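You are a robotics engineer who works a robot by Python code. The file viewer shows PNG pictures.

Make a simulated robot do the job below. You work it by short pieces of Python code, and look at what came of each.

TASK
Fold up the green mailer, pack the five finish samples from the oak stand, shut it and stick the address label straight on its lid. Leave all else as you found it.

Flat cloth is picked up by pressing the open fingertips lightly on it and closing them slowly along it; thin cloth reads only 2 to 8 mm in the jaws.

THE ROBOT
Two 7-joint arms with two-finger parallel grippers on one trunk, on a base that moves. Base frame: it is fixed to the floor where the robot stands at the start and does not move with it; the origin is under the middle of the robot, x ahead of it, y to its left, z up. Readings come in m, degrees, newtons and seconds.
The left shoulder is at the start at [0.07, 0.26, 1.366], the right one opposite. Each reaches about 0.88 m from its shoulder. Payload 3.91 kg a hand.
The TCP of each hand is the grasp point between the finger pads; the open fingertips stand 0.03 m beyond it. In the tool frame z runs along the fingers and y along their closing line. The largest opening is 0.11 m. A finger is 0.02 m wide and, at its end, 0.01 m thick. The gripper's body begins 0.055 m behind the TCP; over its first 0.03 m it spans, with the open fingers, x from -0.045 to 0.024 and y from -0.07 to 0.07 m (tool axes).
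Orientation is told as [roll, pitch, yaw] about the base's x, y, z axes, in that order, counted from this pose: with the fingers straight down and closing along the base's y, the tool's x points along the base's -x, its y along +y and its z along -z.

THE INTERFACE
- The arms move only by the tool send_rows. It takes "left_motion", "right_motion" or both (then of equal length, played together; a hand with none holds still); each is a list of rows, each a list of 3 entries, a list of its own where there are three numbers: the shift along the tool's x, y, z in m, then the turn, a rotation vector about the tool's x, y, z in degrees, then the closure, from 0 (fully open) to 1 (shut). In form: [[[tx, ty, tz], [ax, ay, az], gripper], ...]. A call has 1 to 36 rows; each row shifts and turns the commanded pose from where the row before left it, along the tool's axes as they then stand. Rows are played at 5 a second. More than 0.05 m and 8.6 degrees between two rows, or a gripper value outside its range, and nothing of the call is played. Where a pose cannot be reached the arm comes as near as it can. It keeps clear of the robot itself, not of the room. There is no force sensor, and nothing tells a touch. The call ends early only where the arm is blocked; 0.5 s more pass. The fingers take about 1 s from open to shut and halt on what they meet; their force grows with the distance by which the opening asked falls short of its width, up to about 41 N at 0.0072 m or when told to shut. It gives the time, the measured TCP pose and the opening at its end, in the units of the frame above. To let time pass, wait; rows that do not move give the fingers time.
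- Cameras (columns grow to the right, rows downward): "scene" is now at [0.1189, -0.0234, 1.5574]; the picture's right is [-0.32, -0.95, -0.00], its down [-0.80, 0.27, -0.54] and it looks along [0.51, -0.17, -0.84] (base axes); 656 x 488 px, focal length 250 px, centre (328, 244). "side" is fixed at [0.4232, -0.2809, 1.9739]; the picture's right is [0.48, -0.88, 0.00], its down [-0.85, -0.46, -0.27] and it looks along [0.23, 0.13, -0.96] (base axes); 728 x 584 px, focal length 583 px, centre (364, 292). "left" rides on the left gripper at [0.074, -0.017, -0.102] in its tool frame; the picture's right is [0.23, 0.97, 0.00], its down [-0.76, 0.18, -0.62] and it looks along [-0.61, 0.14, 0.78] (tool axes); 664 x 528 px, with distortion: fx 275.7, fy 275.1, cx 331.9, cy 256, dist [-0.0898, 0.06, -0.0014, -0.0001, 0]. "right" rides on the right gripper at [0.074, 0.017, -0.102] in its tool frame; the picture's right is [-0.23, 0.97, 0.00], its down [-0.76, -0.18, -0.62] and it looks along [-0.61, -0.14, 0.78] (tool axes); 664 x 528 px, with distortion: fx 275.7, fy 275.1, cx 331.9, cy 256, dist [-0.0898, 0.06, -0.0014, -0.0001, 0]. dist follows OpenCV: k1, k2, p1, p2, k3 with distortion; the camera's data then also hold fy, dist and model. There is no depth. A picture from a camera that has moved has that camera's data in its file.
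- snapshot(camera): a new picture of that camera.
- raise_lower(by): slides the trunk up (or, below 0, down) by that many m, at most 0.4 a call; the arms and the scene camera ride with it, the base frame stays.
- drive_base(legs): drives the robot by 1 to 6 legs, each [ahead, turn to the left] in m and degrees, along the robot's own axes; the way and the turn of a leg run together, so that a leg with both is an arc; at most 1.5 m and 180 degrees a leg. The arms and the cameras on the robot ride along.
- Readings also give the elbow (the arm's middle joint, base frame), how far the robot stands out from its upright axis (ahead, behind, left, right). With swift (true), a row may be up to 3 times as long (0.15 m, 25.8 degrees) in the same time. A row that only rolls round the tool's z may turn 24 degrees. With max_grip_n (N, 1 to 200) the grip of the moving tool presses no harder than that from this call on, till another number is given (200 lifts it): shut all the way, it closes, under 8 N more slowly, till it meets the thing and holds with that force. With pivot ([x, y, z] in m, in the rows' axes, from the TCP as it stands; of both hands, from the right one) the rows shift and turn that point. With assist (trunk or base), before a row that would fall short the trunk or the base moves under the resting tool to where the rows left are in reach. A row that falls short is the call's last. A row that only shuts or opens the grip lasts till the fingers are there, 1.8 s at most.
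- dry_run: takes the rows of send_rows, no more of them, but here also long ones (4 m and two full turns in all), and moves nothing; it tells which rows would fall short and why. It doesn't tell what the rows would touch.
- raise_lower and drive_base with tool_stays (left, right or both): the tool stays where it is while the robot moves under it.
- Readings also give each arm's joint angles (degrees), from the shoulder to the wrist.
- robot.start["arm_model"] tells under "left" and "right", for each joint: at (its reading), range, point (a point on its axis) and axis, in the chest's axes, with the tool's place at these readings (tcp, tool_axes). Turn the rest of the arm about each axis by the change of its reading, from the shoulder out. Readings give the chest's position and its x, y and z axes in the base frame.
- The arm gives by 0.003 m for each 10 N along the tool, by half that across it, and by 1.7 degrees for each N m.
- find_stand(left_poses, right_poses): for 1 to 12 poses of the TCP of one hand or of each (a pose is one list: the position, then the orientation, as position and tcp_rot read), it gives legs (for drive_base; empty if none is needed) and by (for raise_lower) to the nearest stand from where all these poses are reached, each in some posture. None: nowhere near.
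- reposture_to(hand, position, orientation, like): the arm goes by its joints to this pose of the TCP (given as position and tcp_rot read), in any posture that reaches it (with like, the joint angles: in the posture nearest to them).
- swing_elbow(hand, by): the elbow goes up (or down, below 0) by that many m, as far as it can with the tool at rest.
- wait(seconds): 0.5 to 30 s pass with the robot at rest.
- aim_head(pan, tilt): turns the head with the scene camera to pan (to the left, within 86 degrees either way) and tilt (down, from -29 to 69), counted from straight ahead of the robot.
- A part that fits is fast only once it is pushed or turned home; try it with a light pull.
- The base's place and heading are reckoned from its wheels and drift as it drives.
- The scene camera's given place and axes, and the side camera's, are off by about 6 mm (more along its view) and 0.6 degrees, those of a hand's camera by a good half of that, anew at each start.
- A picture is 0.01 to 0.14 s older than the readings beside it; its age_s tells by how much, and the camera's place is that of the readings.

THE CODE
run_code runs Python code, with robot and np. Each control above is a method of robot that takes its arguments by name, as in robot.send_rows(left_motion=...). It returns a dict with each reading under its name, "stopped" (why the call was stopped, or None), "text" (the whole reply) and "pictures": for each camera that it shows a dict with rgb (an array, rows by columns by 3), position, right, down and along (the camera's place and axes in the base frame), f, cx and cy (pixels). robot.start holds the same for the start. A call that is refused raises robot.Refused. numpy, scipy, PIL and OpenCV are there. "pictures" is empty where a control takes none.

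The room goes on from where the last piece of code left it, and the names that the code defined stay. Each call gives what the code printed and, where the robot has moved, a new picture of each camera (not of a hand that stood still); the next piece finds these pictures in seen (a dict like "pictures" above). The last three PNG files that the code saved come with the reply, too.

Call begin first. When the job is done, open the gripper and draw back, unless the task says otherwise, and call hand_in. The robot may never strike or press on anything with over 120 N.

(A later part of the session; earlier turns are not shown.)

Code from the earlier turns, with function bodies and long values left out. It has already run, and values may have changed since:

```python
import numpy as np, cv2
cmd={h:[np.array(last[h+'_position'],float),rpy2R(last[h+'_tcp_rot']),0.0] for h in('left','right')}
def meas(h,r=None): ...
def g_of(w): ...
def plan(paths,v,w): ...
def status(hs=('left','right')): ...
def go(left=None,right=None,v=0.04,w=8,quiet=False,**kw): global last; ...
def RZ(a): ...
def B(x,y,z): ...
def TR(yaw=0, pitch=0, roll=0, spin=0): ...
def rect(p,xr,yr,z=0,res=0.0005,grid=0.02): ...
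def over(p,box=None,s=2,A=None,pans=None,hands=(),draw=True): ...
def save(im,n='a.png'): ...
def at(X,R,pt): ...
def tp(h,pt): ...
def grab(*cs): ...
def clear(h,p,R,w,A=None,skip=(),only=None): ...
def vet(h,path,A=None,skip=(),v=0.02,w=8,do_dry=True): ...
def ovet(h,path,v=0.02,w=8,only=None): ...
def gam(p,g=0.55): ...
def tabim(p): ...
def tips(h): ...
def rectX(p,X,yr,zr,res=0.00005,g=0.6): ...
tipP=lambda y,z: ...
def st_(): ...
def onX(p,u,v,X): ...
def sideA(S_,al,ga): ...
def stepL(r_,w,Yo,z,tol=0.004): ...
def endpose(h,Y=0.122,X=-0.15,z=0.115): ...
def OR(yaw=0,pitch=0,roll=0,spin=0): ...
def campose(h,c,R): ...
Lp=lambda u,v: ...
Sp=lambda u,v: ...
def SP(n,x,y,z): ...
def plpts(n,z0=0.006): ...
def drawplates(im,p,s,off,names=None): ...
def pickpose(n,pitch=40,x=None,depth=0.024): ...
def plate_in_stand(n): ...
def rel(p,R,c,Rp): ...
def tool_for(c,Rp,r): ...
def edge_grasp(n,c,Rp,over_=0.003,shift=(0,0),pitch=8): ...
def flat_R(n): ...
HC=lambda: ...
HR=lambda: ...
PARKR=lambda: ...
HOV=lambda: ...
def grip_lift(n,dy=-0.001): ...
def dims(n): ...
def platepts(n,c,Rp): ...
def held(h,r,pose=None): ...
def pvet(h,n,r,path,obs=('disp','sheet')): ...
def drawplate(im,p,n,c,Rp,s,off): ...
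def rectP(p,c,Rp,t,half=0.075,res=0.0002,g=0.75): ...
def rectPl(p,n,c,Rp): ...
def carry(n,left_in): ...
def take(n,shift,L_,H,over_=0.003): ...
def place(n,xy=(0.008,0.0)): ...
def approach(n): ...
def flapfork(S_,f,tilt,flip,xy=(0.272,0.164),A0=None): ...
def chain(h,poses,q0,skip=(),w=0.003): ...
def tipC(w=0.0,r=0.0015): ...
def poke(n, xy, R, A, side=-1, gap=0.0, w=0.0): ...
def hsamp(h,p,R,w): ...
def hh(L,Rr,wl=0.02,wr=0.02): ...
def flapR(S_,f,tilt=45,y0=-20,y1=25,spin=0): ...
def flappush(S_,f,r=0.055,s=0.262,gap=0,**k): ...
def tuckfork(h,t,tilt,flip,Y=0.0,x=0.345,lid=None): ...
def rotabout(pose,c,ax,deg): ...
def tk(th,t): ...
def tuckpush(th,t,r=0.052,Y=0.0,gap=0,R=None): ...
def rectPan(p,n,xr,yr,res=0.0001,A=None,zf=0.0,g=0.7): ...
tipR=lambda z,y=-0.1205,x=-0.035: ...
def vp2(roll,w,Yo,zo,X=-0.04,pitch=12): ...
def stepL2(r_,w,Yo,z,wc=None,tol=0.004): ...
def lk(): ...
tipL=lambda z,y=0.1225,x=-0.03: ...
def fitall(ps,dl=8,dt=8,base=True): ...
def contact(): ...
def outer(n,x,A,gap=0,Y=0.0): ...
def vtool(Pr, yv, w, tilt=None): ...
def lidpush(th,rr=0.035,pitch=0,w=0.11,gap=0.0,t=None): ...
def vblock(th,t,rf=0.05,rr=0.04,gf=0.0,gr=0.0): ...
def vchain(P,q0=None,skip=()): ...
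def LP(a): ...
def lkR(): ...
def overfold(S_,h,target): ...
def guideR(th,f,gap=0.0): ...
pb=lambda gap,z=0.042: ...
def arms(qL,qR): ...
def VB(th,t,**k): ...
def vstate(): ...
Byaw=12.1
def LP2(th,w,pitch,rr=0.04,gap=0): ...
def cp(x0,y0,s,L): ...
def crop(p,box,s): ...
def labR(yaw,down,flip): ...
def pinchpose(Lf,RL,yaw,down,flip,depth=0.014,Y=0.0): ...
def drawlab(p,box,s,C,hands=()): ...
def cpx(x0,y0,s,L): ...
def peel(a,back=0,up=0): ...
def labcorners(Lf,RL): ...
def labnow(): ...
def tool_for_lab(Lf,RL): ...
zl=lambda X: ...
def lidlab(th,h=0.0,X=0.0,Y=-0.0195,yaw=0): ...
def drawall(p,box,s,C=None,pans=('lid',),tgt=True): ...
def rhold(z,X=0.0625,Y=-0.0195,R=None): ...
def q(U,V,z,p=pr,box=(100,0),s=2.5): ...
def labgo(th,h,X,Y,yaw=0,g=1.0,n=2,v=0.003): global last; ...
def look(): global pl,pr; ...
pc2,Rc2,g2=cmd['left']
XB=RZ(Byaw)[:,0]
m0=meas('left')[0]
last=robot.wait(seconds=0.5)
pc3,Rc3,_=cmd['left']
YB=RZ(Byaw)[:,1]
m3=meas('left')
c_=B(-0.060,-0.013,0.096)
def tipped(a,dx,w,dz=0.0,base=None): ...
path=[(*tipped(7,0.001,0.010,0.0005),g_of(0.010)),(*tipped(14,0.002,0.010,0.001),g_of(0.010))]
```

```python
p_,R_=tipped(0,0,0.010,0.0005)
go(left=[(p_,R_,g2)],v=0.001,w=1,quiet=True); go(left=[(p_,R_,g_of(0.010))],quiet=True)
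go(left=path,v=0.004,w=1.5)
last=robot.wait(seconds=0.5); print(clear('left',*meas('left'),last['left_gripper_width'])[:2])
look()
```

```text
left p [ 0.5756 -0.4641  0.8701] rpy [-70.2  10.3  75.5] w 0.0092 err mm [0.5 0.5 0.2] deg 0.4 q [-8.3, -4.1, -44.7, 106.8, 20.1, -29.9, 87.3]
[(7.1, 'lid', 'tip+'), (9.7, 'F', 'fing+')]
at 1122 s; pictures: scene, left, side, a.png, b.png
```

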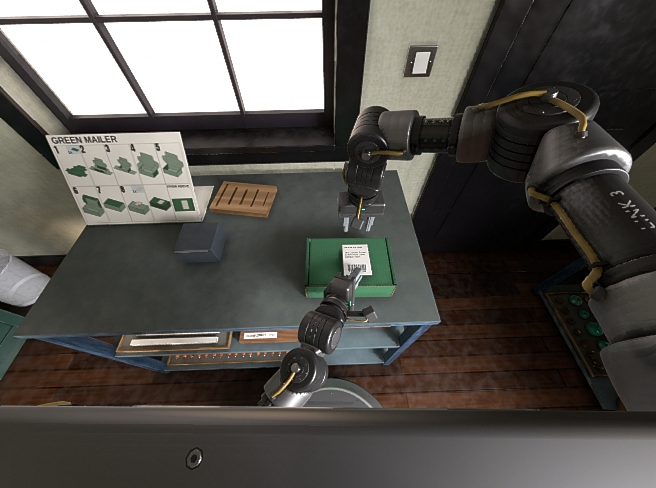

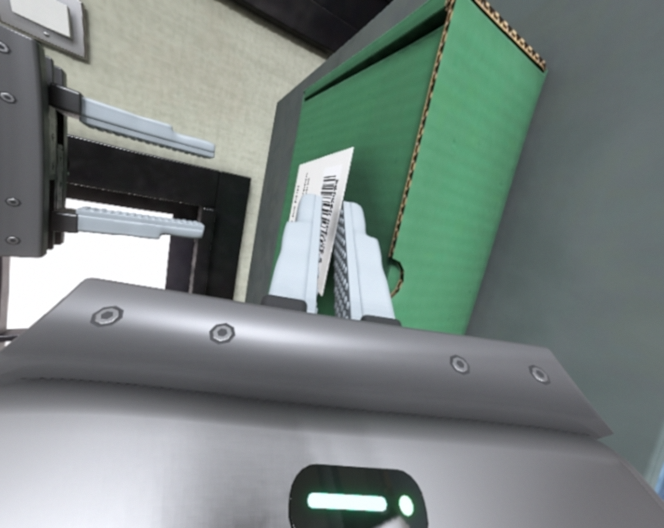

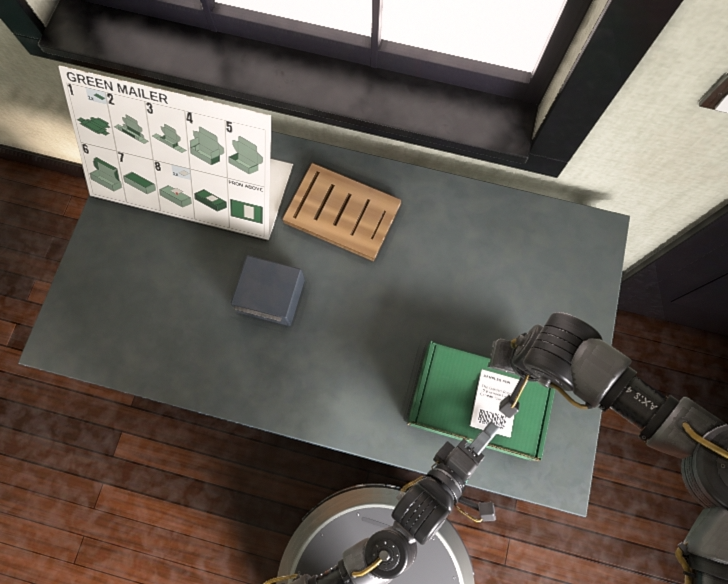

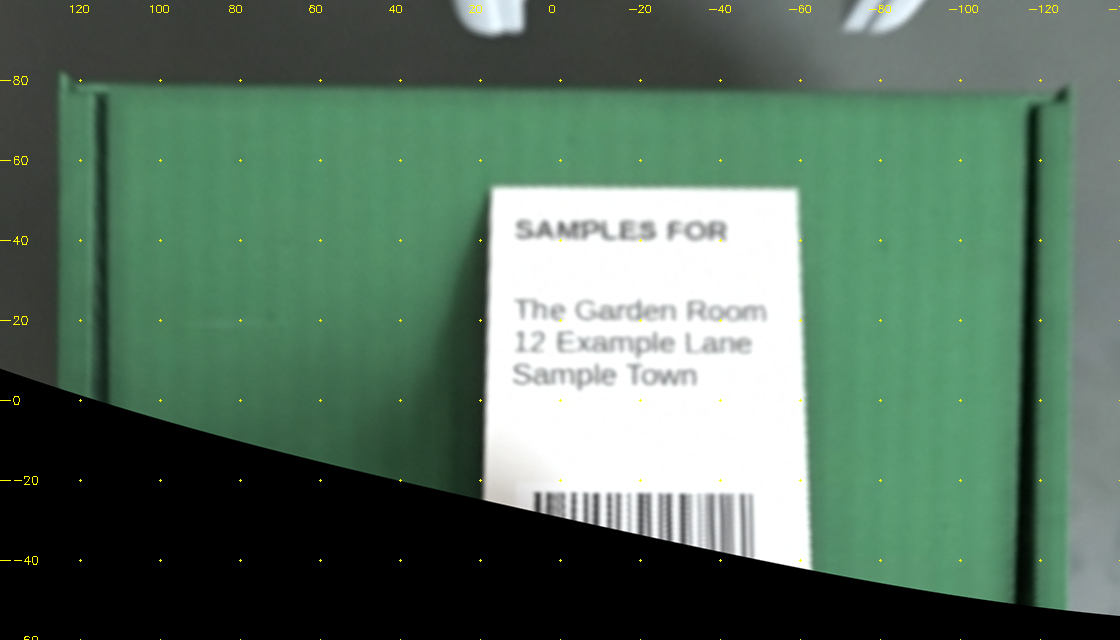

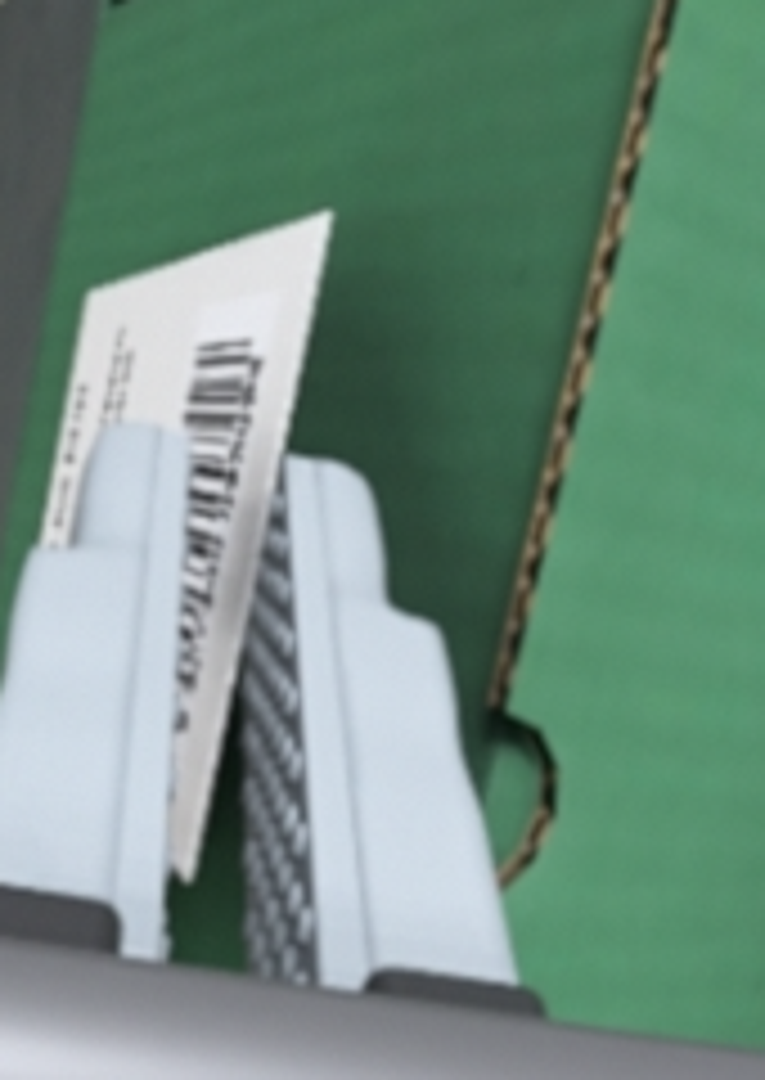

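```python
pc4,Rc4,g4=cmd['left']; m0=meas('left')[0]
go(left=[(pc4-XB*0.007-np.array([0,0,0.003]),Rc4,g4)],v=0.002,w=1)
last=robot.wait(seconds=0.5); print(RZ(Byaw).T@(meas('left')[0]-m0)*1000, clear('left',*meas('left'),last['left_gripper_width'])[:2])
look()
```

```text
left p [ 0.5685 -0.4659  0.8675] rpy [-70.2  10.3  75.6] w 0.0092 err mm [0.3 0.1 0.6] deg 0.3 q [-9.1, -3.9, -45.0, 107.0, 20.4, -29.2, 86.9]
[-7.2643 -0.4797 -2.4   ] [(4.8, 'lid', 'tip+'), (5.3, 'F', 'fing+')]
at 1124 s; pictures: scene, left, side, a.png, b.png
```

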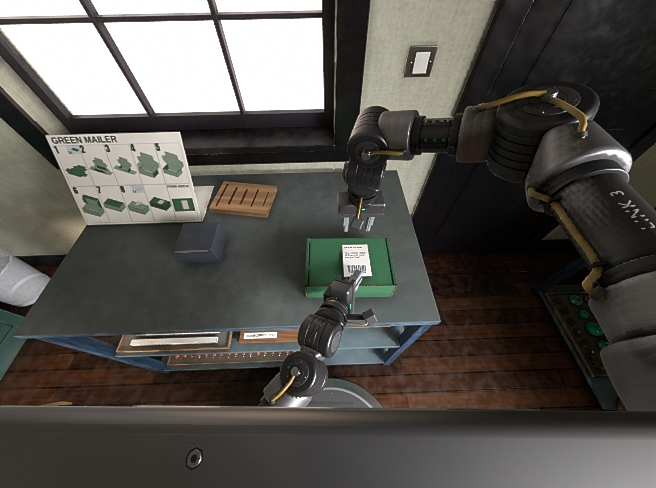

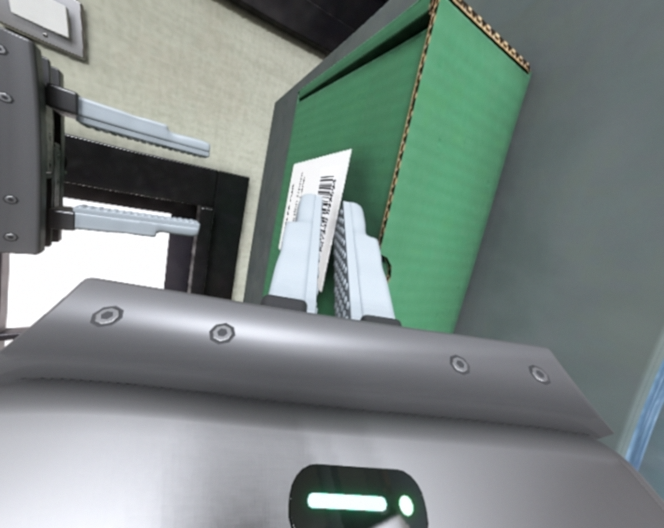

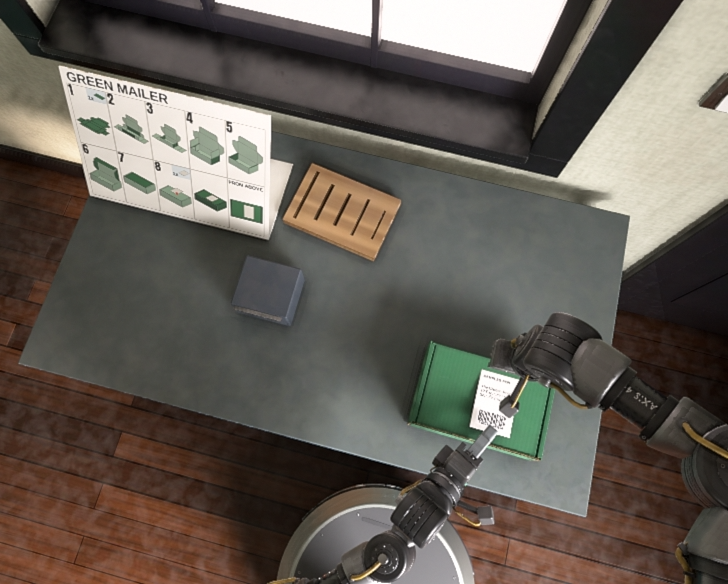

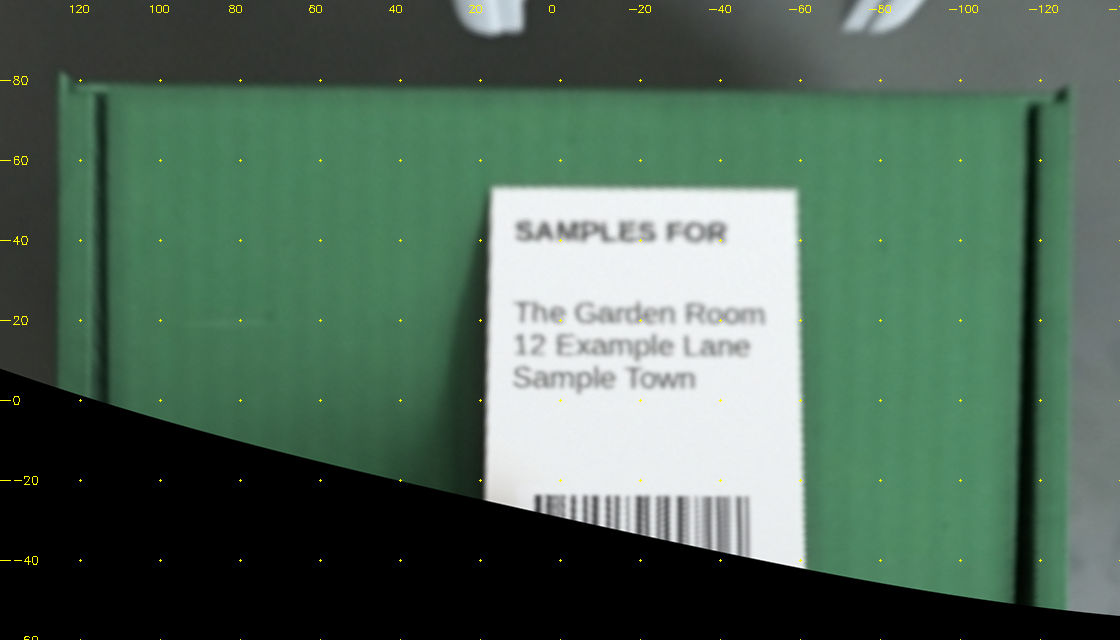

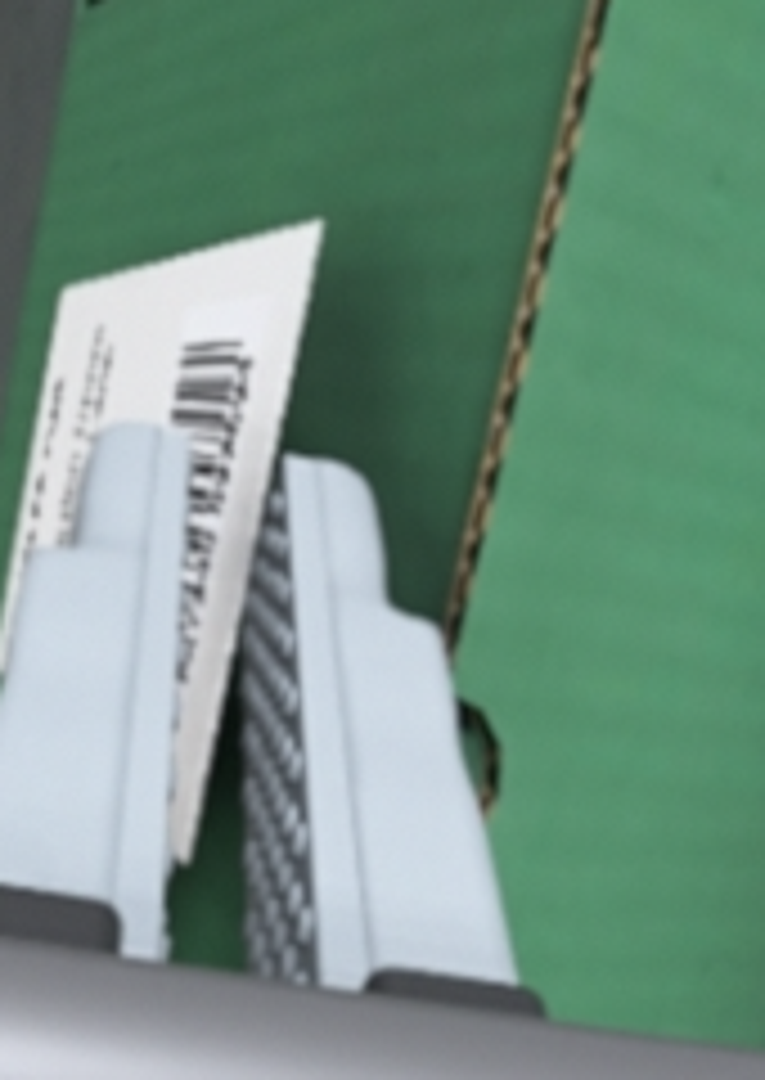

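```python
path=[(pc4-XB*0.019-np.array([0,0,0.0035]),Rc4,g4)]
print(vet('left',path,v=0.002,w=1,do_dry=False))
go(left=path,v=0.002,w=1)
last=robot.wait(seconds=0.8)
look()
```

```text
left n 7 ik 0.0 [ -6.   0. -54. 107.  29. -29.  90.] clear (3.4, 'lid', 'tip+', 5) arm (57, 'table', 'elb', 5)
None
left p [ 0.5567 -0.4677  0.8658] rpy [-70.2  10.3  75.5] w 0.0092 err mm [ 0.2  0.9 -0.6] deg 0.4 q [-10.9, -3.7, -45.7, 108.0, 21.2, -28.5, 85.7]
at 1127 s; pictures: scene, left, side, a.png, b.png
```

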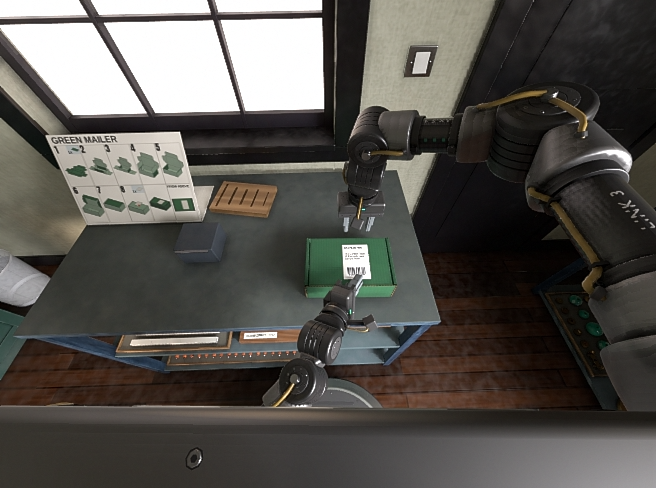

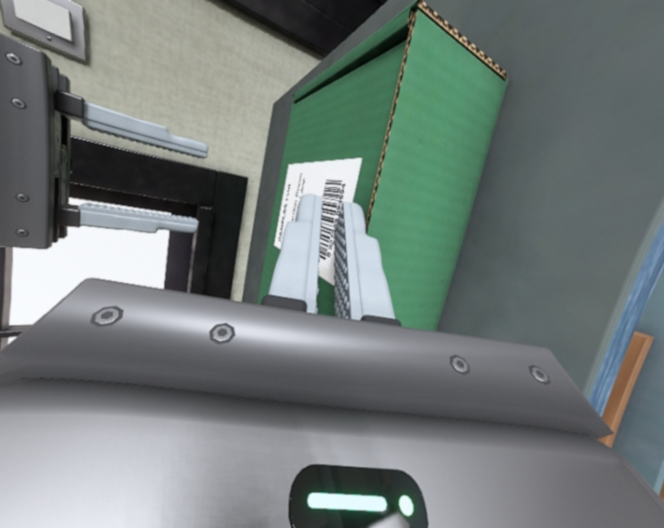

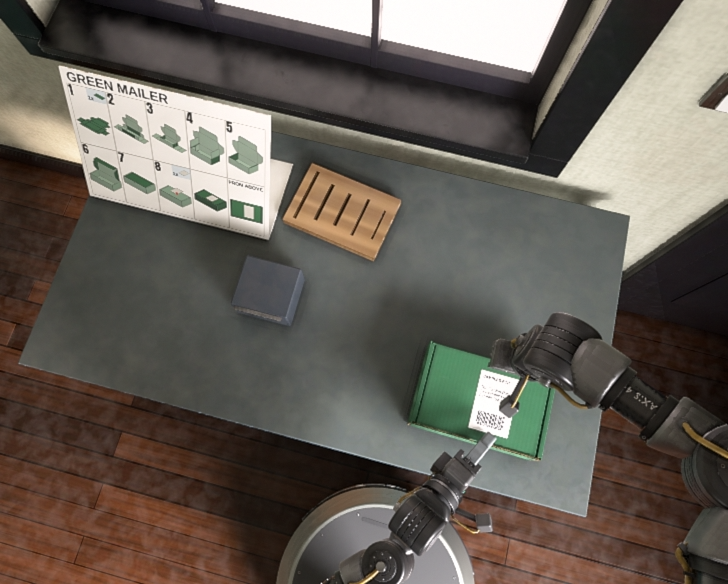

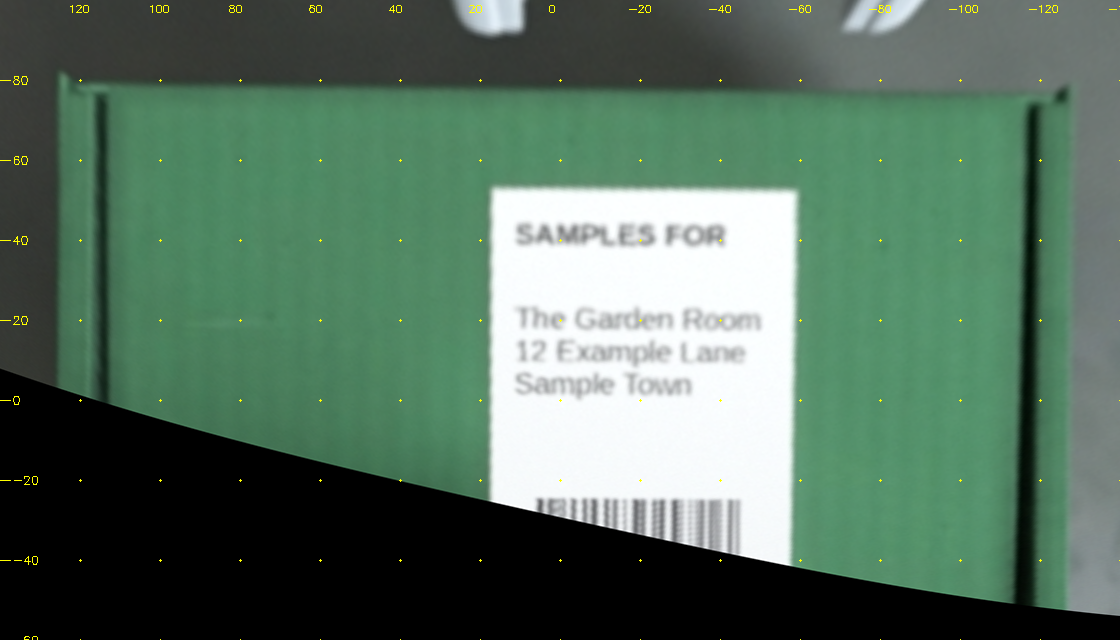

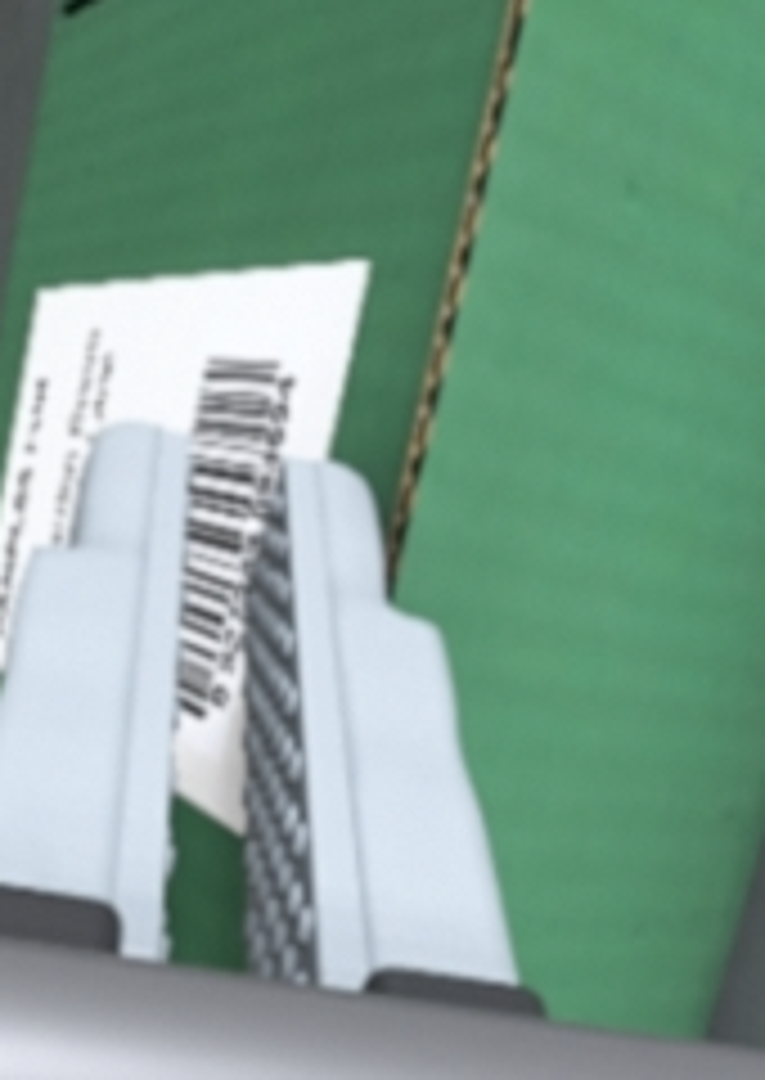

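```python
pc5,Rc5,g5=cmd['left']
pathL=[(pc5-XB*0.015+np.array([0,0,0.03]),Rc5,g5),(pc5-XB*0.03+YB*0.08+np.array([0,0,0.08]),Rc5,g5),(pc5-XB*0.04+YB*0.24+np.array([0,0,0.11]),Rc5,g5)]
if vet('left',pathL): go(left=pathL,v=0.02,w=4)
RP=TR(pitch=-1)
def rtip(X,Y,z,R=None): R=RP if R is None else R; return at(B(X,Y,z),R,(0,0,0.03)),R
pathR=[(*rtip(0.0,-0.02,0.14),1.0),(*rtip(0.0,-0.02,0.095),1.0)]
if vet('right',pathR): go(right=pathR,v=0.015,w=4)
last=robot.wait(seconds=0.5); status(['right']); print(tp('right',(0,0,0.03)))
pr,psd,psc=grab('right','side','scene')
save(over(psc,(270,170,450,320),5,draw=False),'a.png')
```

```text
left n 16 ik 0.0236 [-20.  34. -23. 140.   0. -33. 122.] clear (16.0, 'F', 'tip+', 0) arm (59, 'table', 'elb', 4)
left hand would fall short: row 7 (row 7: joint 4 at its end (1 is at the shoulder); short by 0.021 m and 0.0 degrees; the last pose is in reach with the trunk moved by 0.05 m; with assist the robot looks for a place from which the rows are in reach)
right n 7 ik 0.0 [  84.    8. -106.   85.  -73.   -3.  165.] clear (15.4, 'lid', 'tip+', 6) arm (172, 'lid', 'j6', 6)
every row is in reach
right p [ 0.6496 -0.46    0.8869] rpy [ 0.1  1.2 12.2] w 0.0 err mm [-1.6 -0.1  1.6] deg 0.2 q [86.1, 7.6, -109.5, 86.1, -69.8, -1.4, 167.1]
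right p [ 0.6496 -0.46    0.8869] rpy [ 0.1  1.2 12.2] w 0.0 err mm [-1.6 -0.1  1.6] deg 0.2 q [86.1, 7.6, -109.5, 86.1, -69.8, -1.4, 167.1]
[-0.0017 -0.0197  0.0966]
at 1130 s; pictures: scene, right, side, a.png
```

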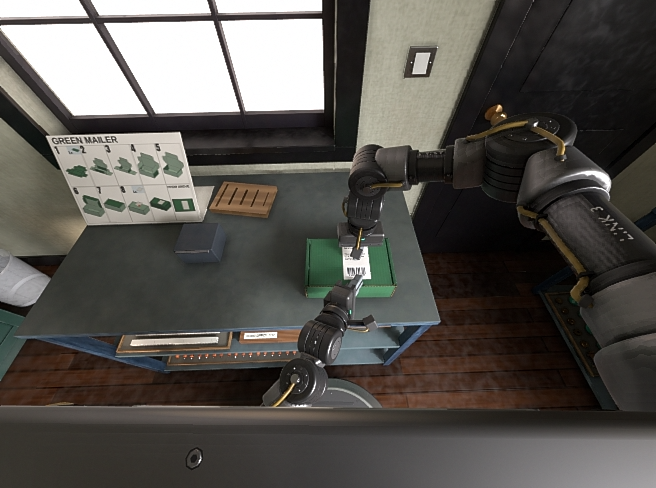

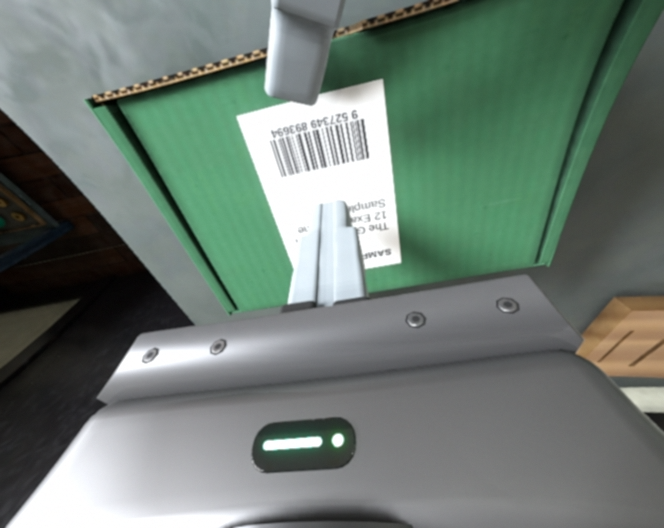

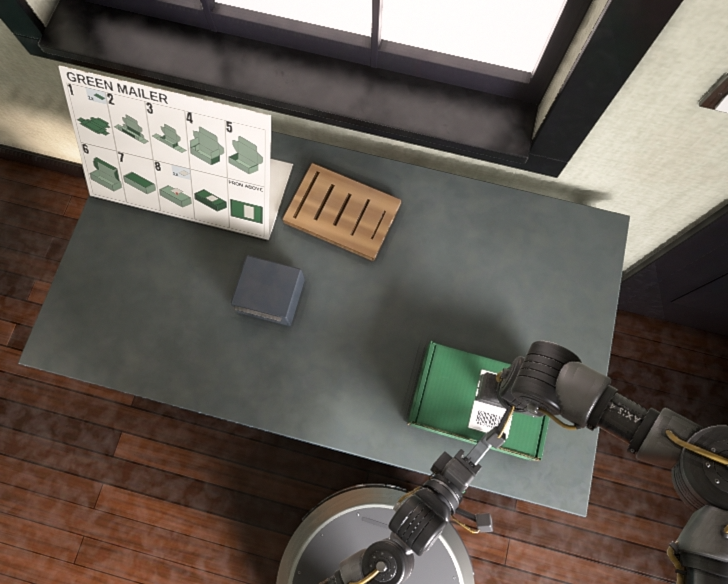

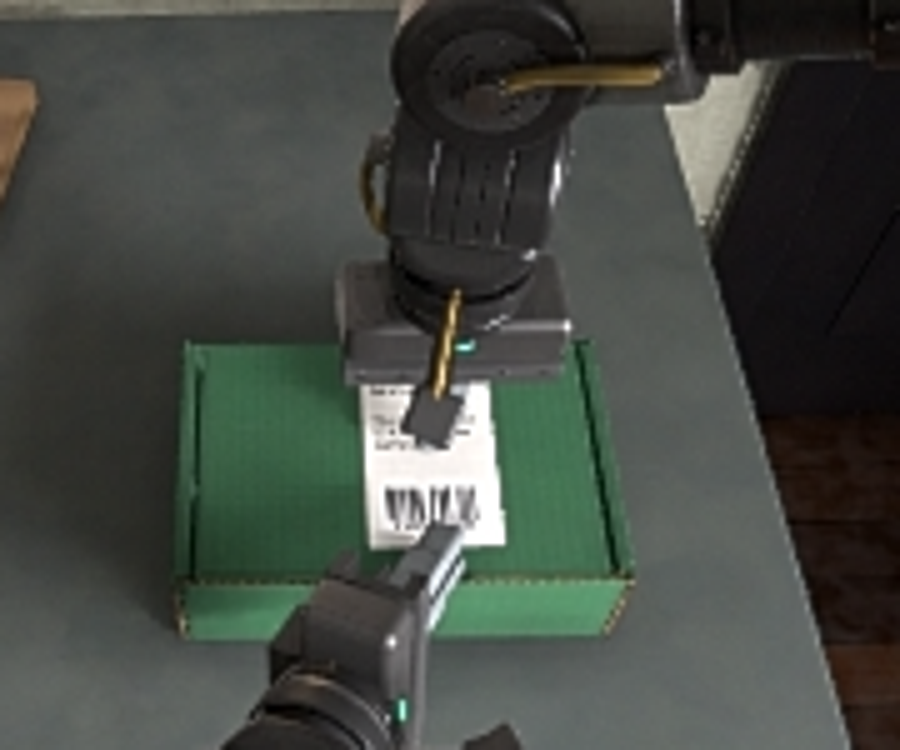

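```python
print('hands gap',hh(meas('left'),meas('right'),0.01,0.001))
pathL=[(pc5-XB*0.012+YB*0.01+np.array([0,0,0.012]),Rc5,g5),(pc5-XB*0.012+YB*0.10+np.array([0,0,0.02]),Rc5,g5),(pc5+XB*0.0+YB*0.24+np.array([0,0,0.04]),Rc5,g5)]
gap=min(hh(x[:2],meas('right'),0.01,0.001) for x in plan({'left':pathL},0.01,6)['left']); print(gap)
ovet('left',pathL,only=['disp','block'])
ok=vet('left',pathL); print(ok)
if ok and gap>15: go(left=pathL,v=0.015,w=4)
```

```text
hands gap 44
44
obstacles (195.0, 'disp', 'block', 13)
left n 14 ik 0.0 [-10.  40. -40. 130.  14. -30. 123.] clear (12.5, 'F', 'tip+', 0) arm (60, 'table', 'elb', 1)
every row is in reach
True
left p [ 0.5069 -0.2349  0.9066] rpy [-70.3  10.4  75.5] w 0.0092 err mm [ 1.  -0.9  0.2] deg 0.4 q [-13.0, 36.6, -32.1, 130.9, 6.0, -31.6, 123.1]
at 1134 s; pictures: scene, left, side
```

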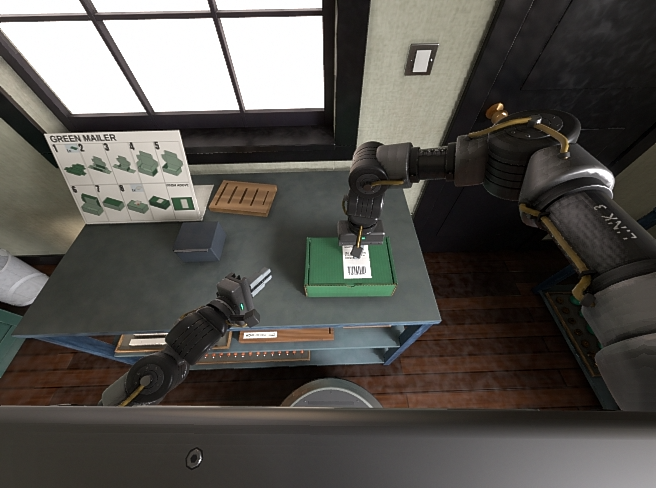

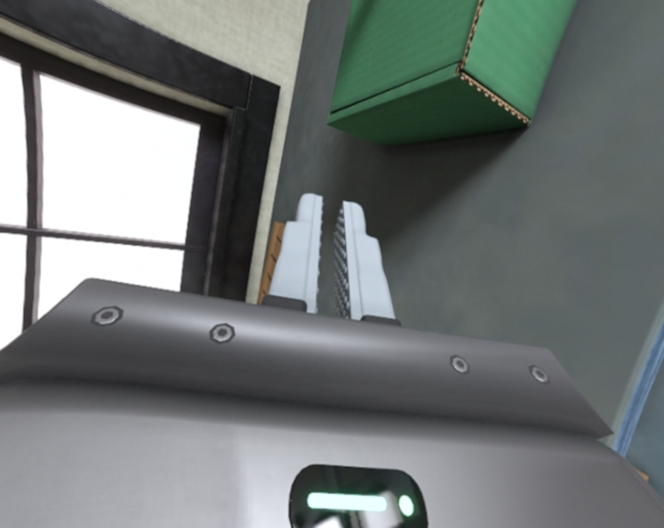

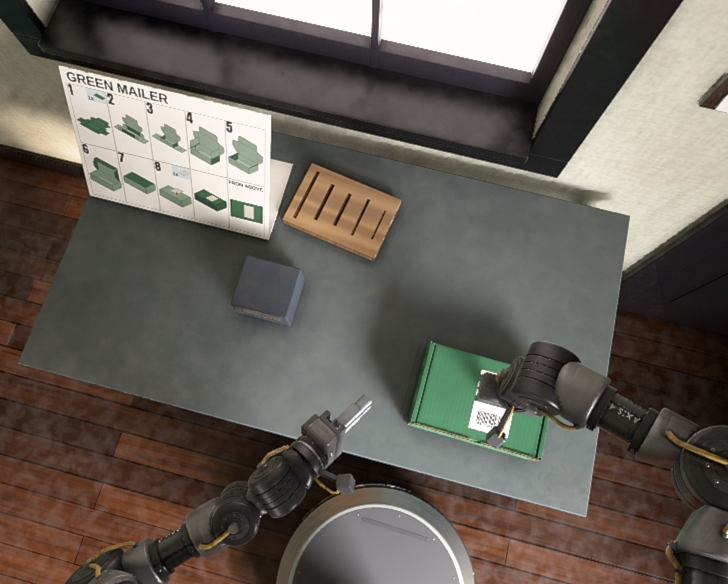

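```python
RP=TR(pitch=-1,spin=20)
pathR=[(*rtip(0.0,-0.02,0.15),1.0)]
if vet('right',pathR): go(right=pathR,v=0.015,w=4)
last=robot.wait(seconds=0.5)
prA=grab('right')
save(rect(prA,(-0.1,0.1),(-0.14,0.14),z=0.0805,res=0.00025),'a.png')
```

```text
right n 3 ik 0.0 [  94.    8. -109.   91.  -72.    4.  151.] clear (33.7, 'lid', 'tip+', 0) arm (190, 'lid', 'j6', 0)
every row is in reach
right p [ 0.6509 -0.4623  0.9428] rpy [ 0.3  0.8 32.5] w 0.0 err mm [-0.3 -2.4  2.5] deg 0.4 q [93.4, 8.7, -108.0, 91.8, -72.6, 3.7, 151.3]
at 1136 s; pictures: scene, right, side, a.png
```

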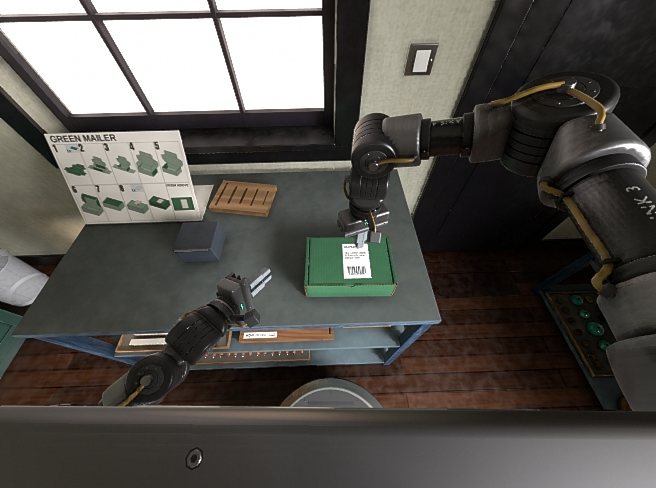

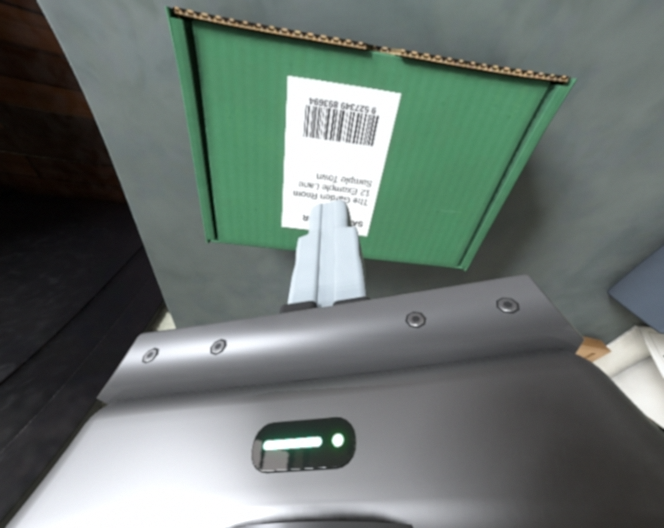

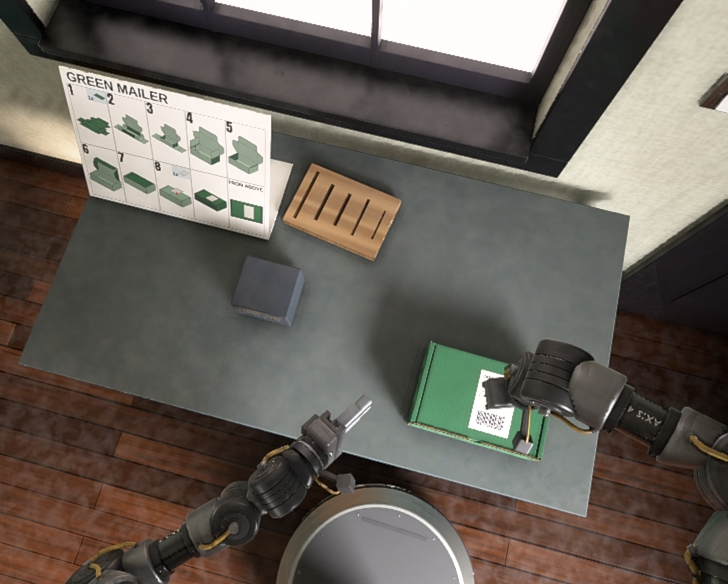

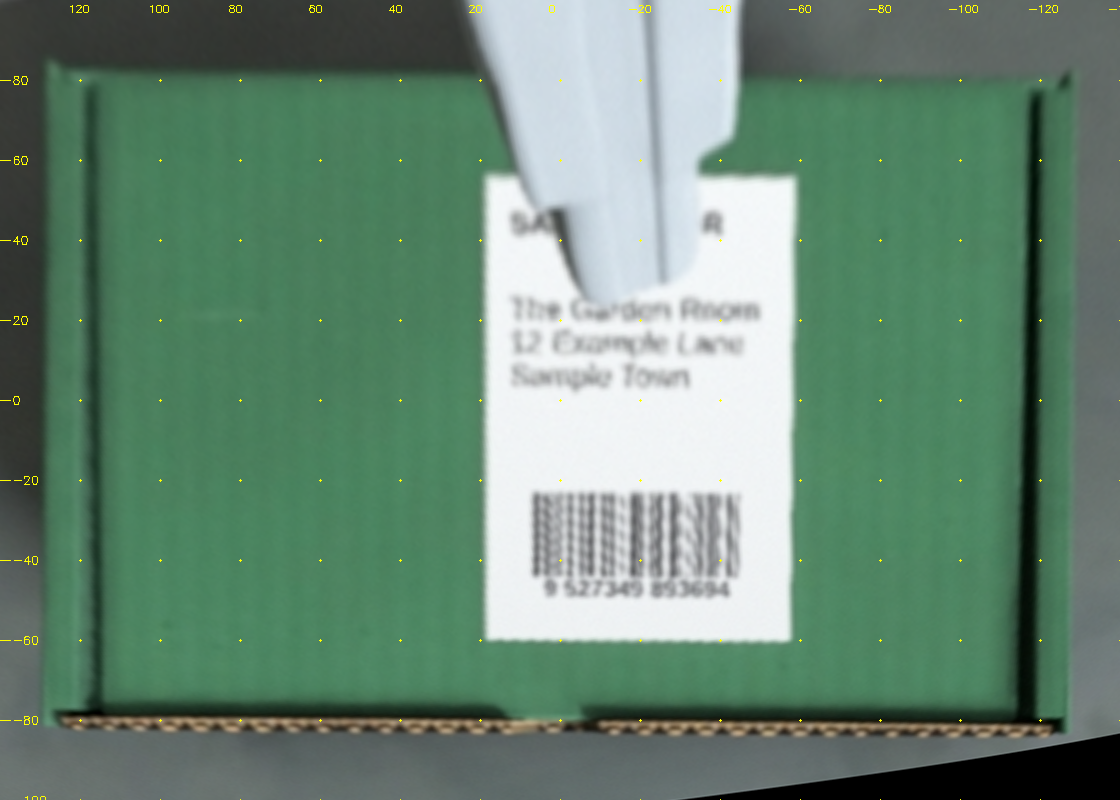

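```python
def presslab(X,Y,depth=0.0045,log=True):
    global last
    go(right=[(*rtip(X,Y,0.092),1.0)],v=0.012,w=4,quiet=True); last=robot.wait(seconds=0.5)
    off=cmd['right'][0]-meas('right')[0]; off=np.clip(off,-0.004,0.004)
    zc=0.0795+X*0.0175+0.0015   # expected reading at contact
    out=[]
    for z in (zc+0.002,zc-depth*0.5,zc-depth):
        p,R=rtip(X,Y,z); go(right=[(p+off,R,1.0)],v=0.0015,w=2,quiet=True)
        out.append((round(z*1000,1),np.round(tp('right',(0,0,0.03))*1000,1).tolist()))
    last=robot.wait(seconds=1.0); out.append(np.round(tp('right',(0,0,0.03))*1000,1).tolist())
    print(X,Y,out); return off
def liftoff(X,Y,off,z=0.092):
    p,R=rtip(X,Y,z); go(right=[(p+off,R,1.0)],v=0.004,w=2,quiet=True)
off=presslab(-0.001,-0.02)
pr=grab('right'); save(rect(pr,(-0.1,0.1),(-0.14,0.14),z=0.0805,res=0.00025),'a.png')
```

```text
-0.001 -0.02 [(83.0, [-0.5, -21.6, 83.4]), (78.7, [-1.3, -20.0, 80.6]), (76.5, [-1.4, -20.6, 79.6]), [-1.4, -20.6, 79.5]]
at 1142 s; pictures: scene, right, side, a.png
```

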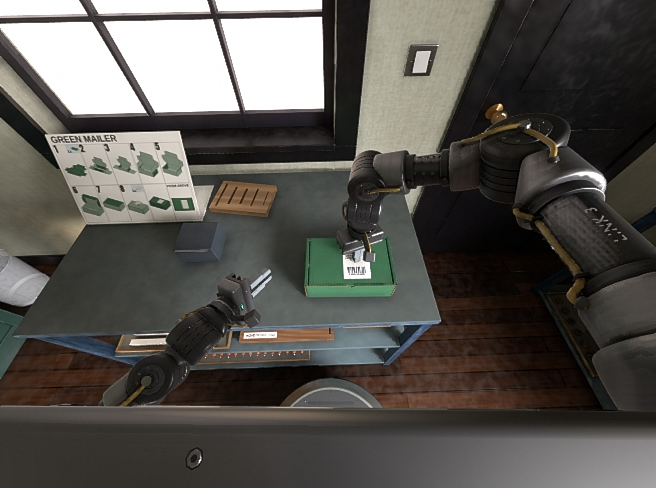

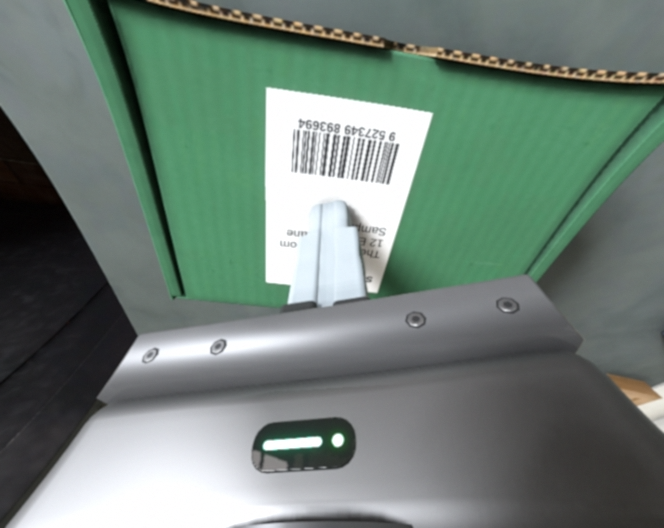

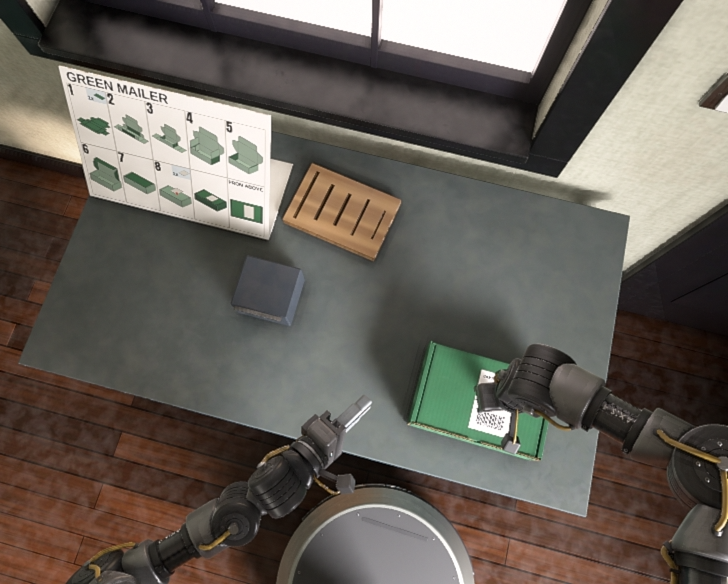

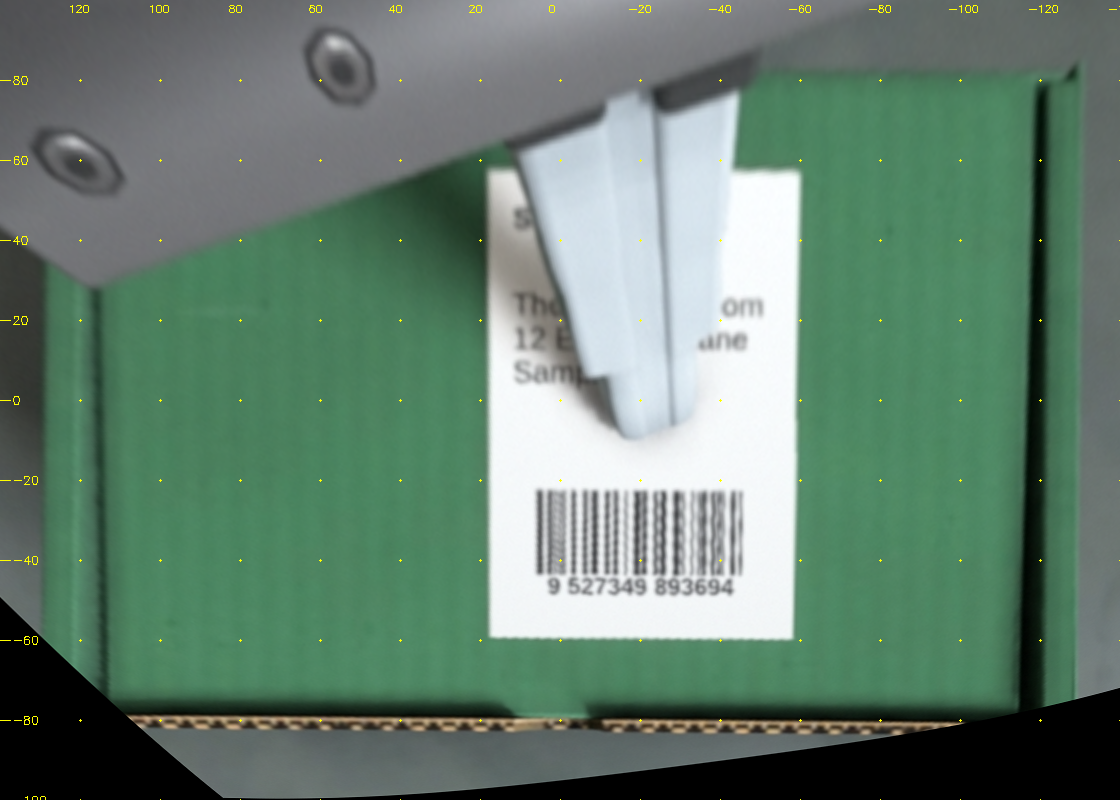

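```python
p,R=rtip(-0.001,-0.02,0.0740); go(right=[(p+off,R,1.0)],v=0.0015,w=2,quiet=True); last=robot.wait(seconds=1.2); print(tp('right',(0,0,0.03)))
liftoff(-0.001,-0.02,off)
for X,Y in ((0.040,0.003),(0.040,-0.02),(0.040,-0.043)):
    off=presslab(X,Y,0.0065); liftoff(X,Y,off)
pr=grab('right'); save(rect(pr,(-0.1,0.1),(-0.14,0.14),z=0.0805,res=0.00025),'a.png')
```

```text
[-0.0015 -0.0206  0.0793]
0.04 0.003 [(83.7, [40.3, 1.9, 85.4]), (78.5, [42.4, 2.3, 80.9]), (75.2, [42.2, 2.3, 80.5]), [42.3, 2.3, 80.4]]
0.04 -0.02 [(83.7, [41.8, -19.3, 83.3]), (78.5, [40.8, -19.2, 82.7]), (75.2, [40.8, -19.1, 82.5]), [40.7, -19.1, 82.5]]
0.04 -0.043 [(83.7, [40.6, -42.4, 83.3]), (78.5, [39.7, -42.2, 81.2]), (75.2, [39.7, -42.2, 81.0]), [39.7, -42.2, 81.0]]
at 1169 s; pictures: scene, right, side, a.png
```

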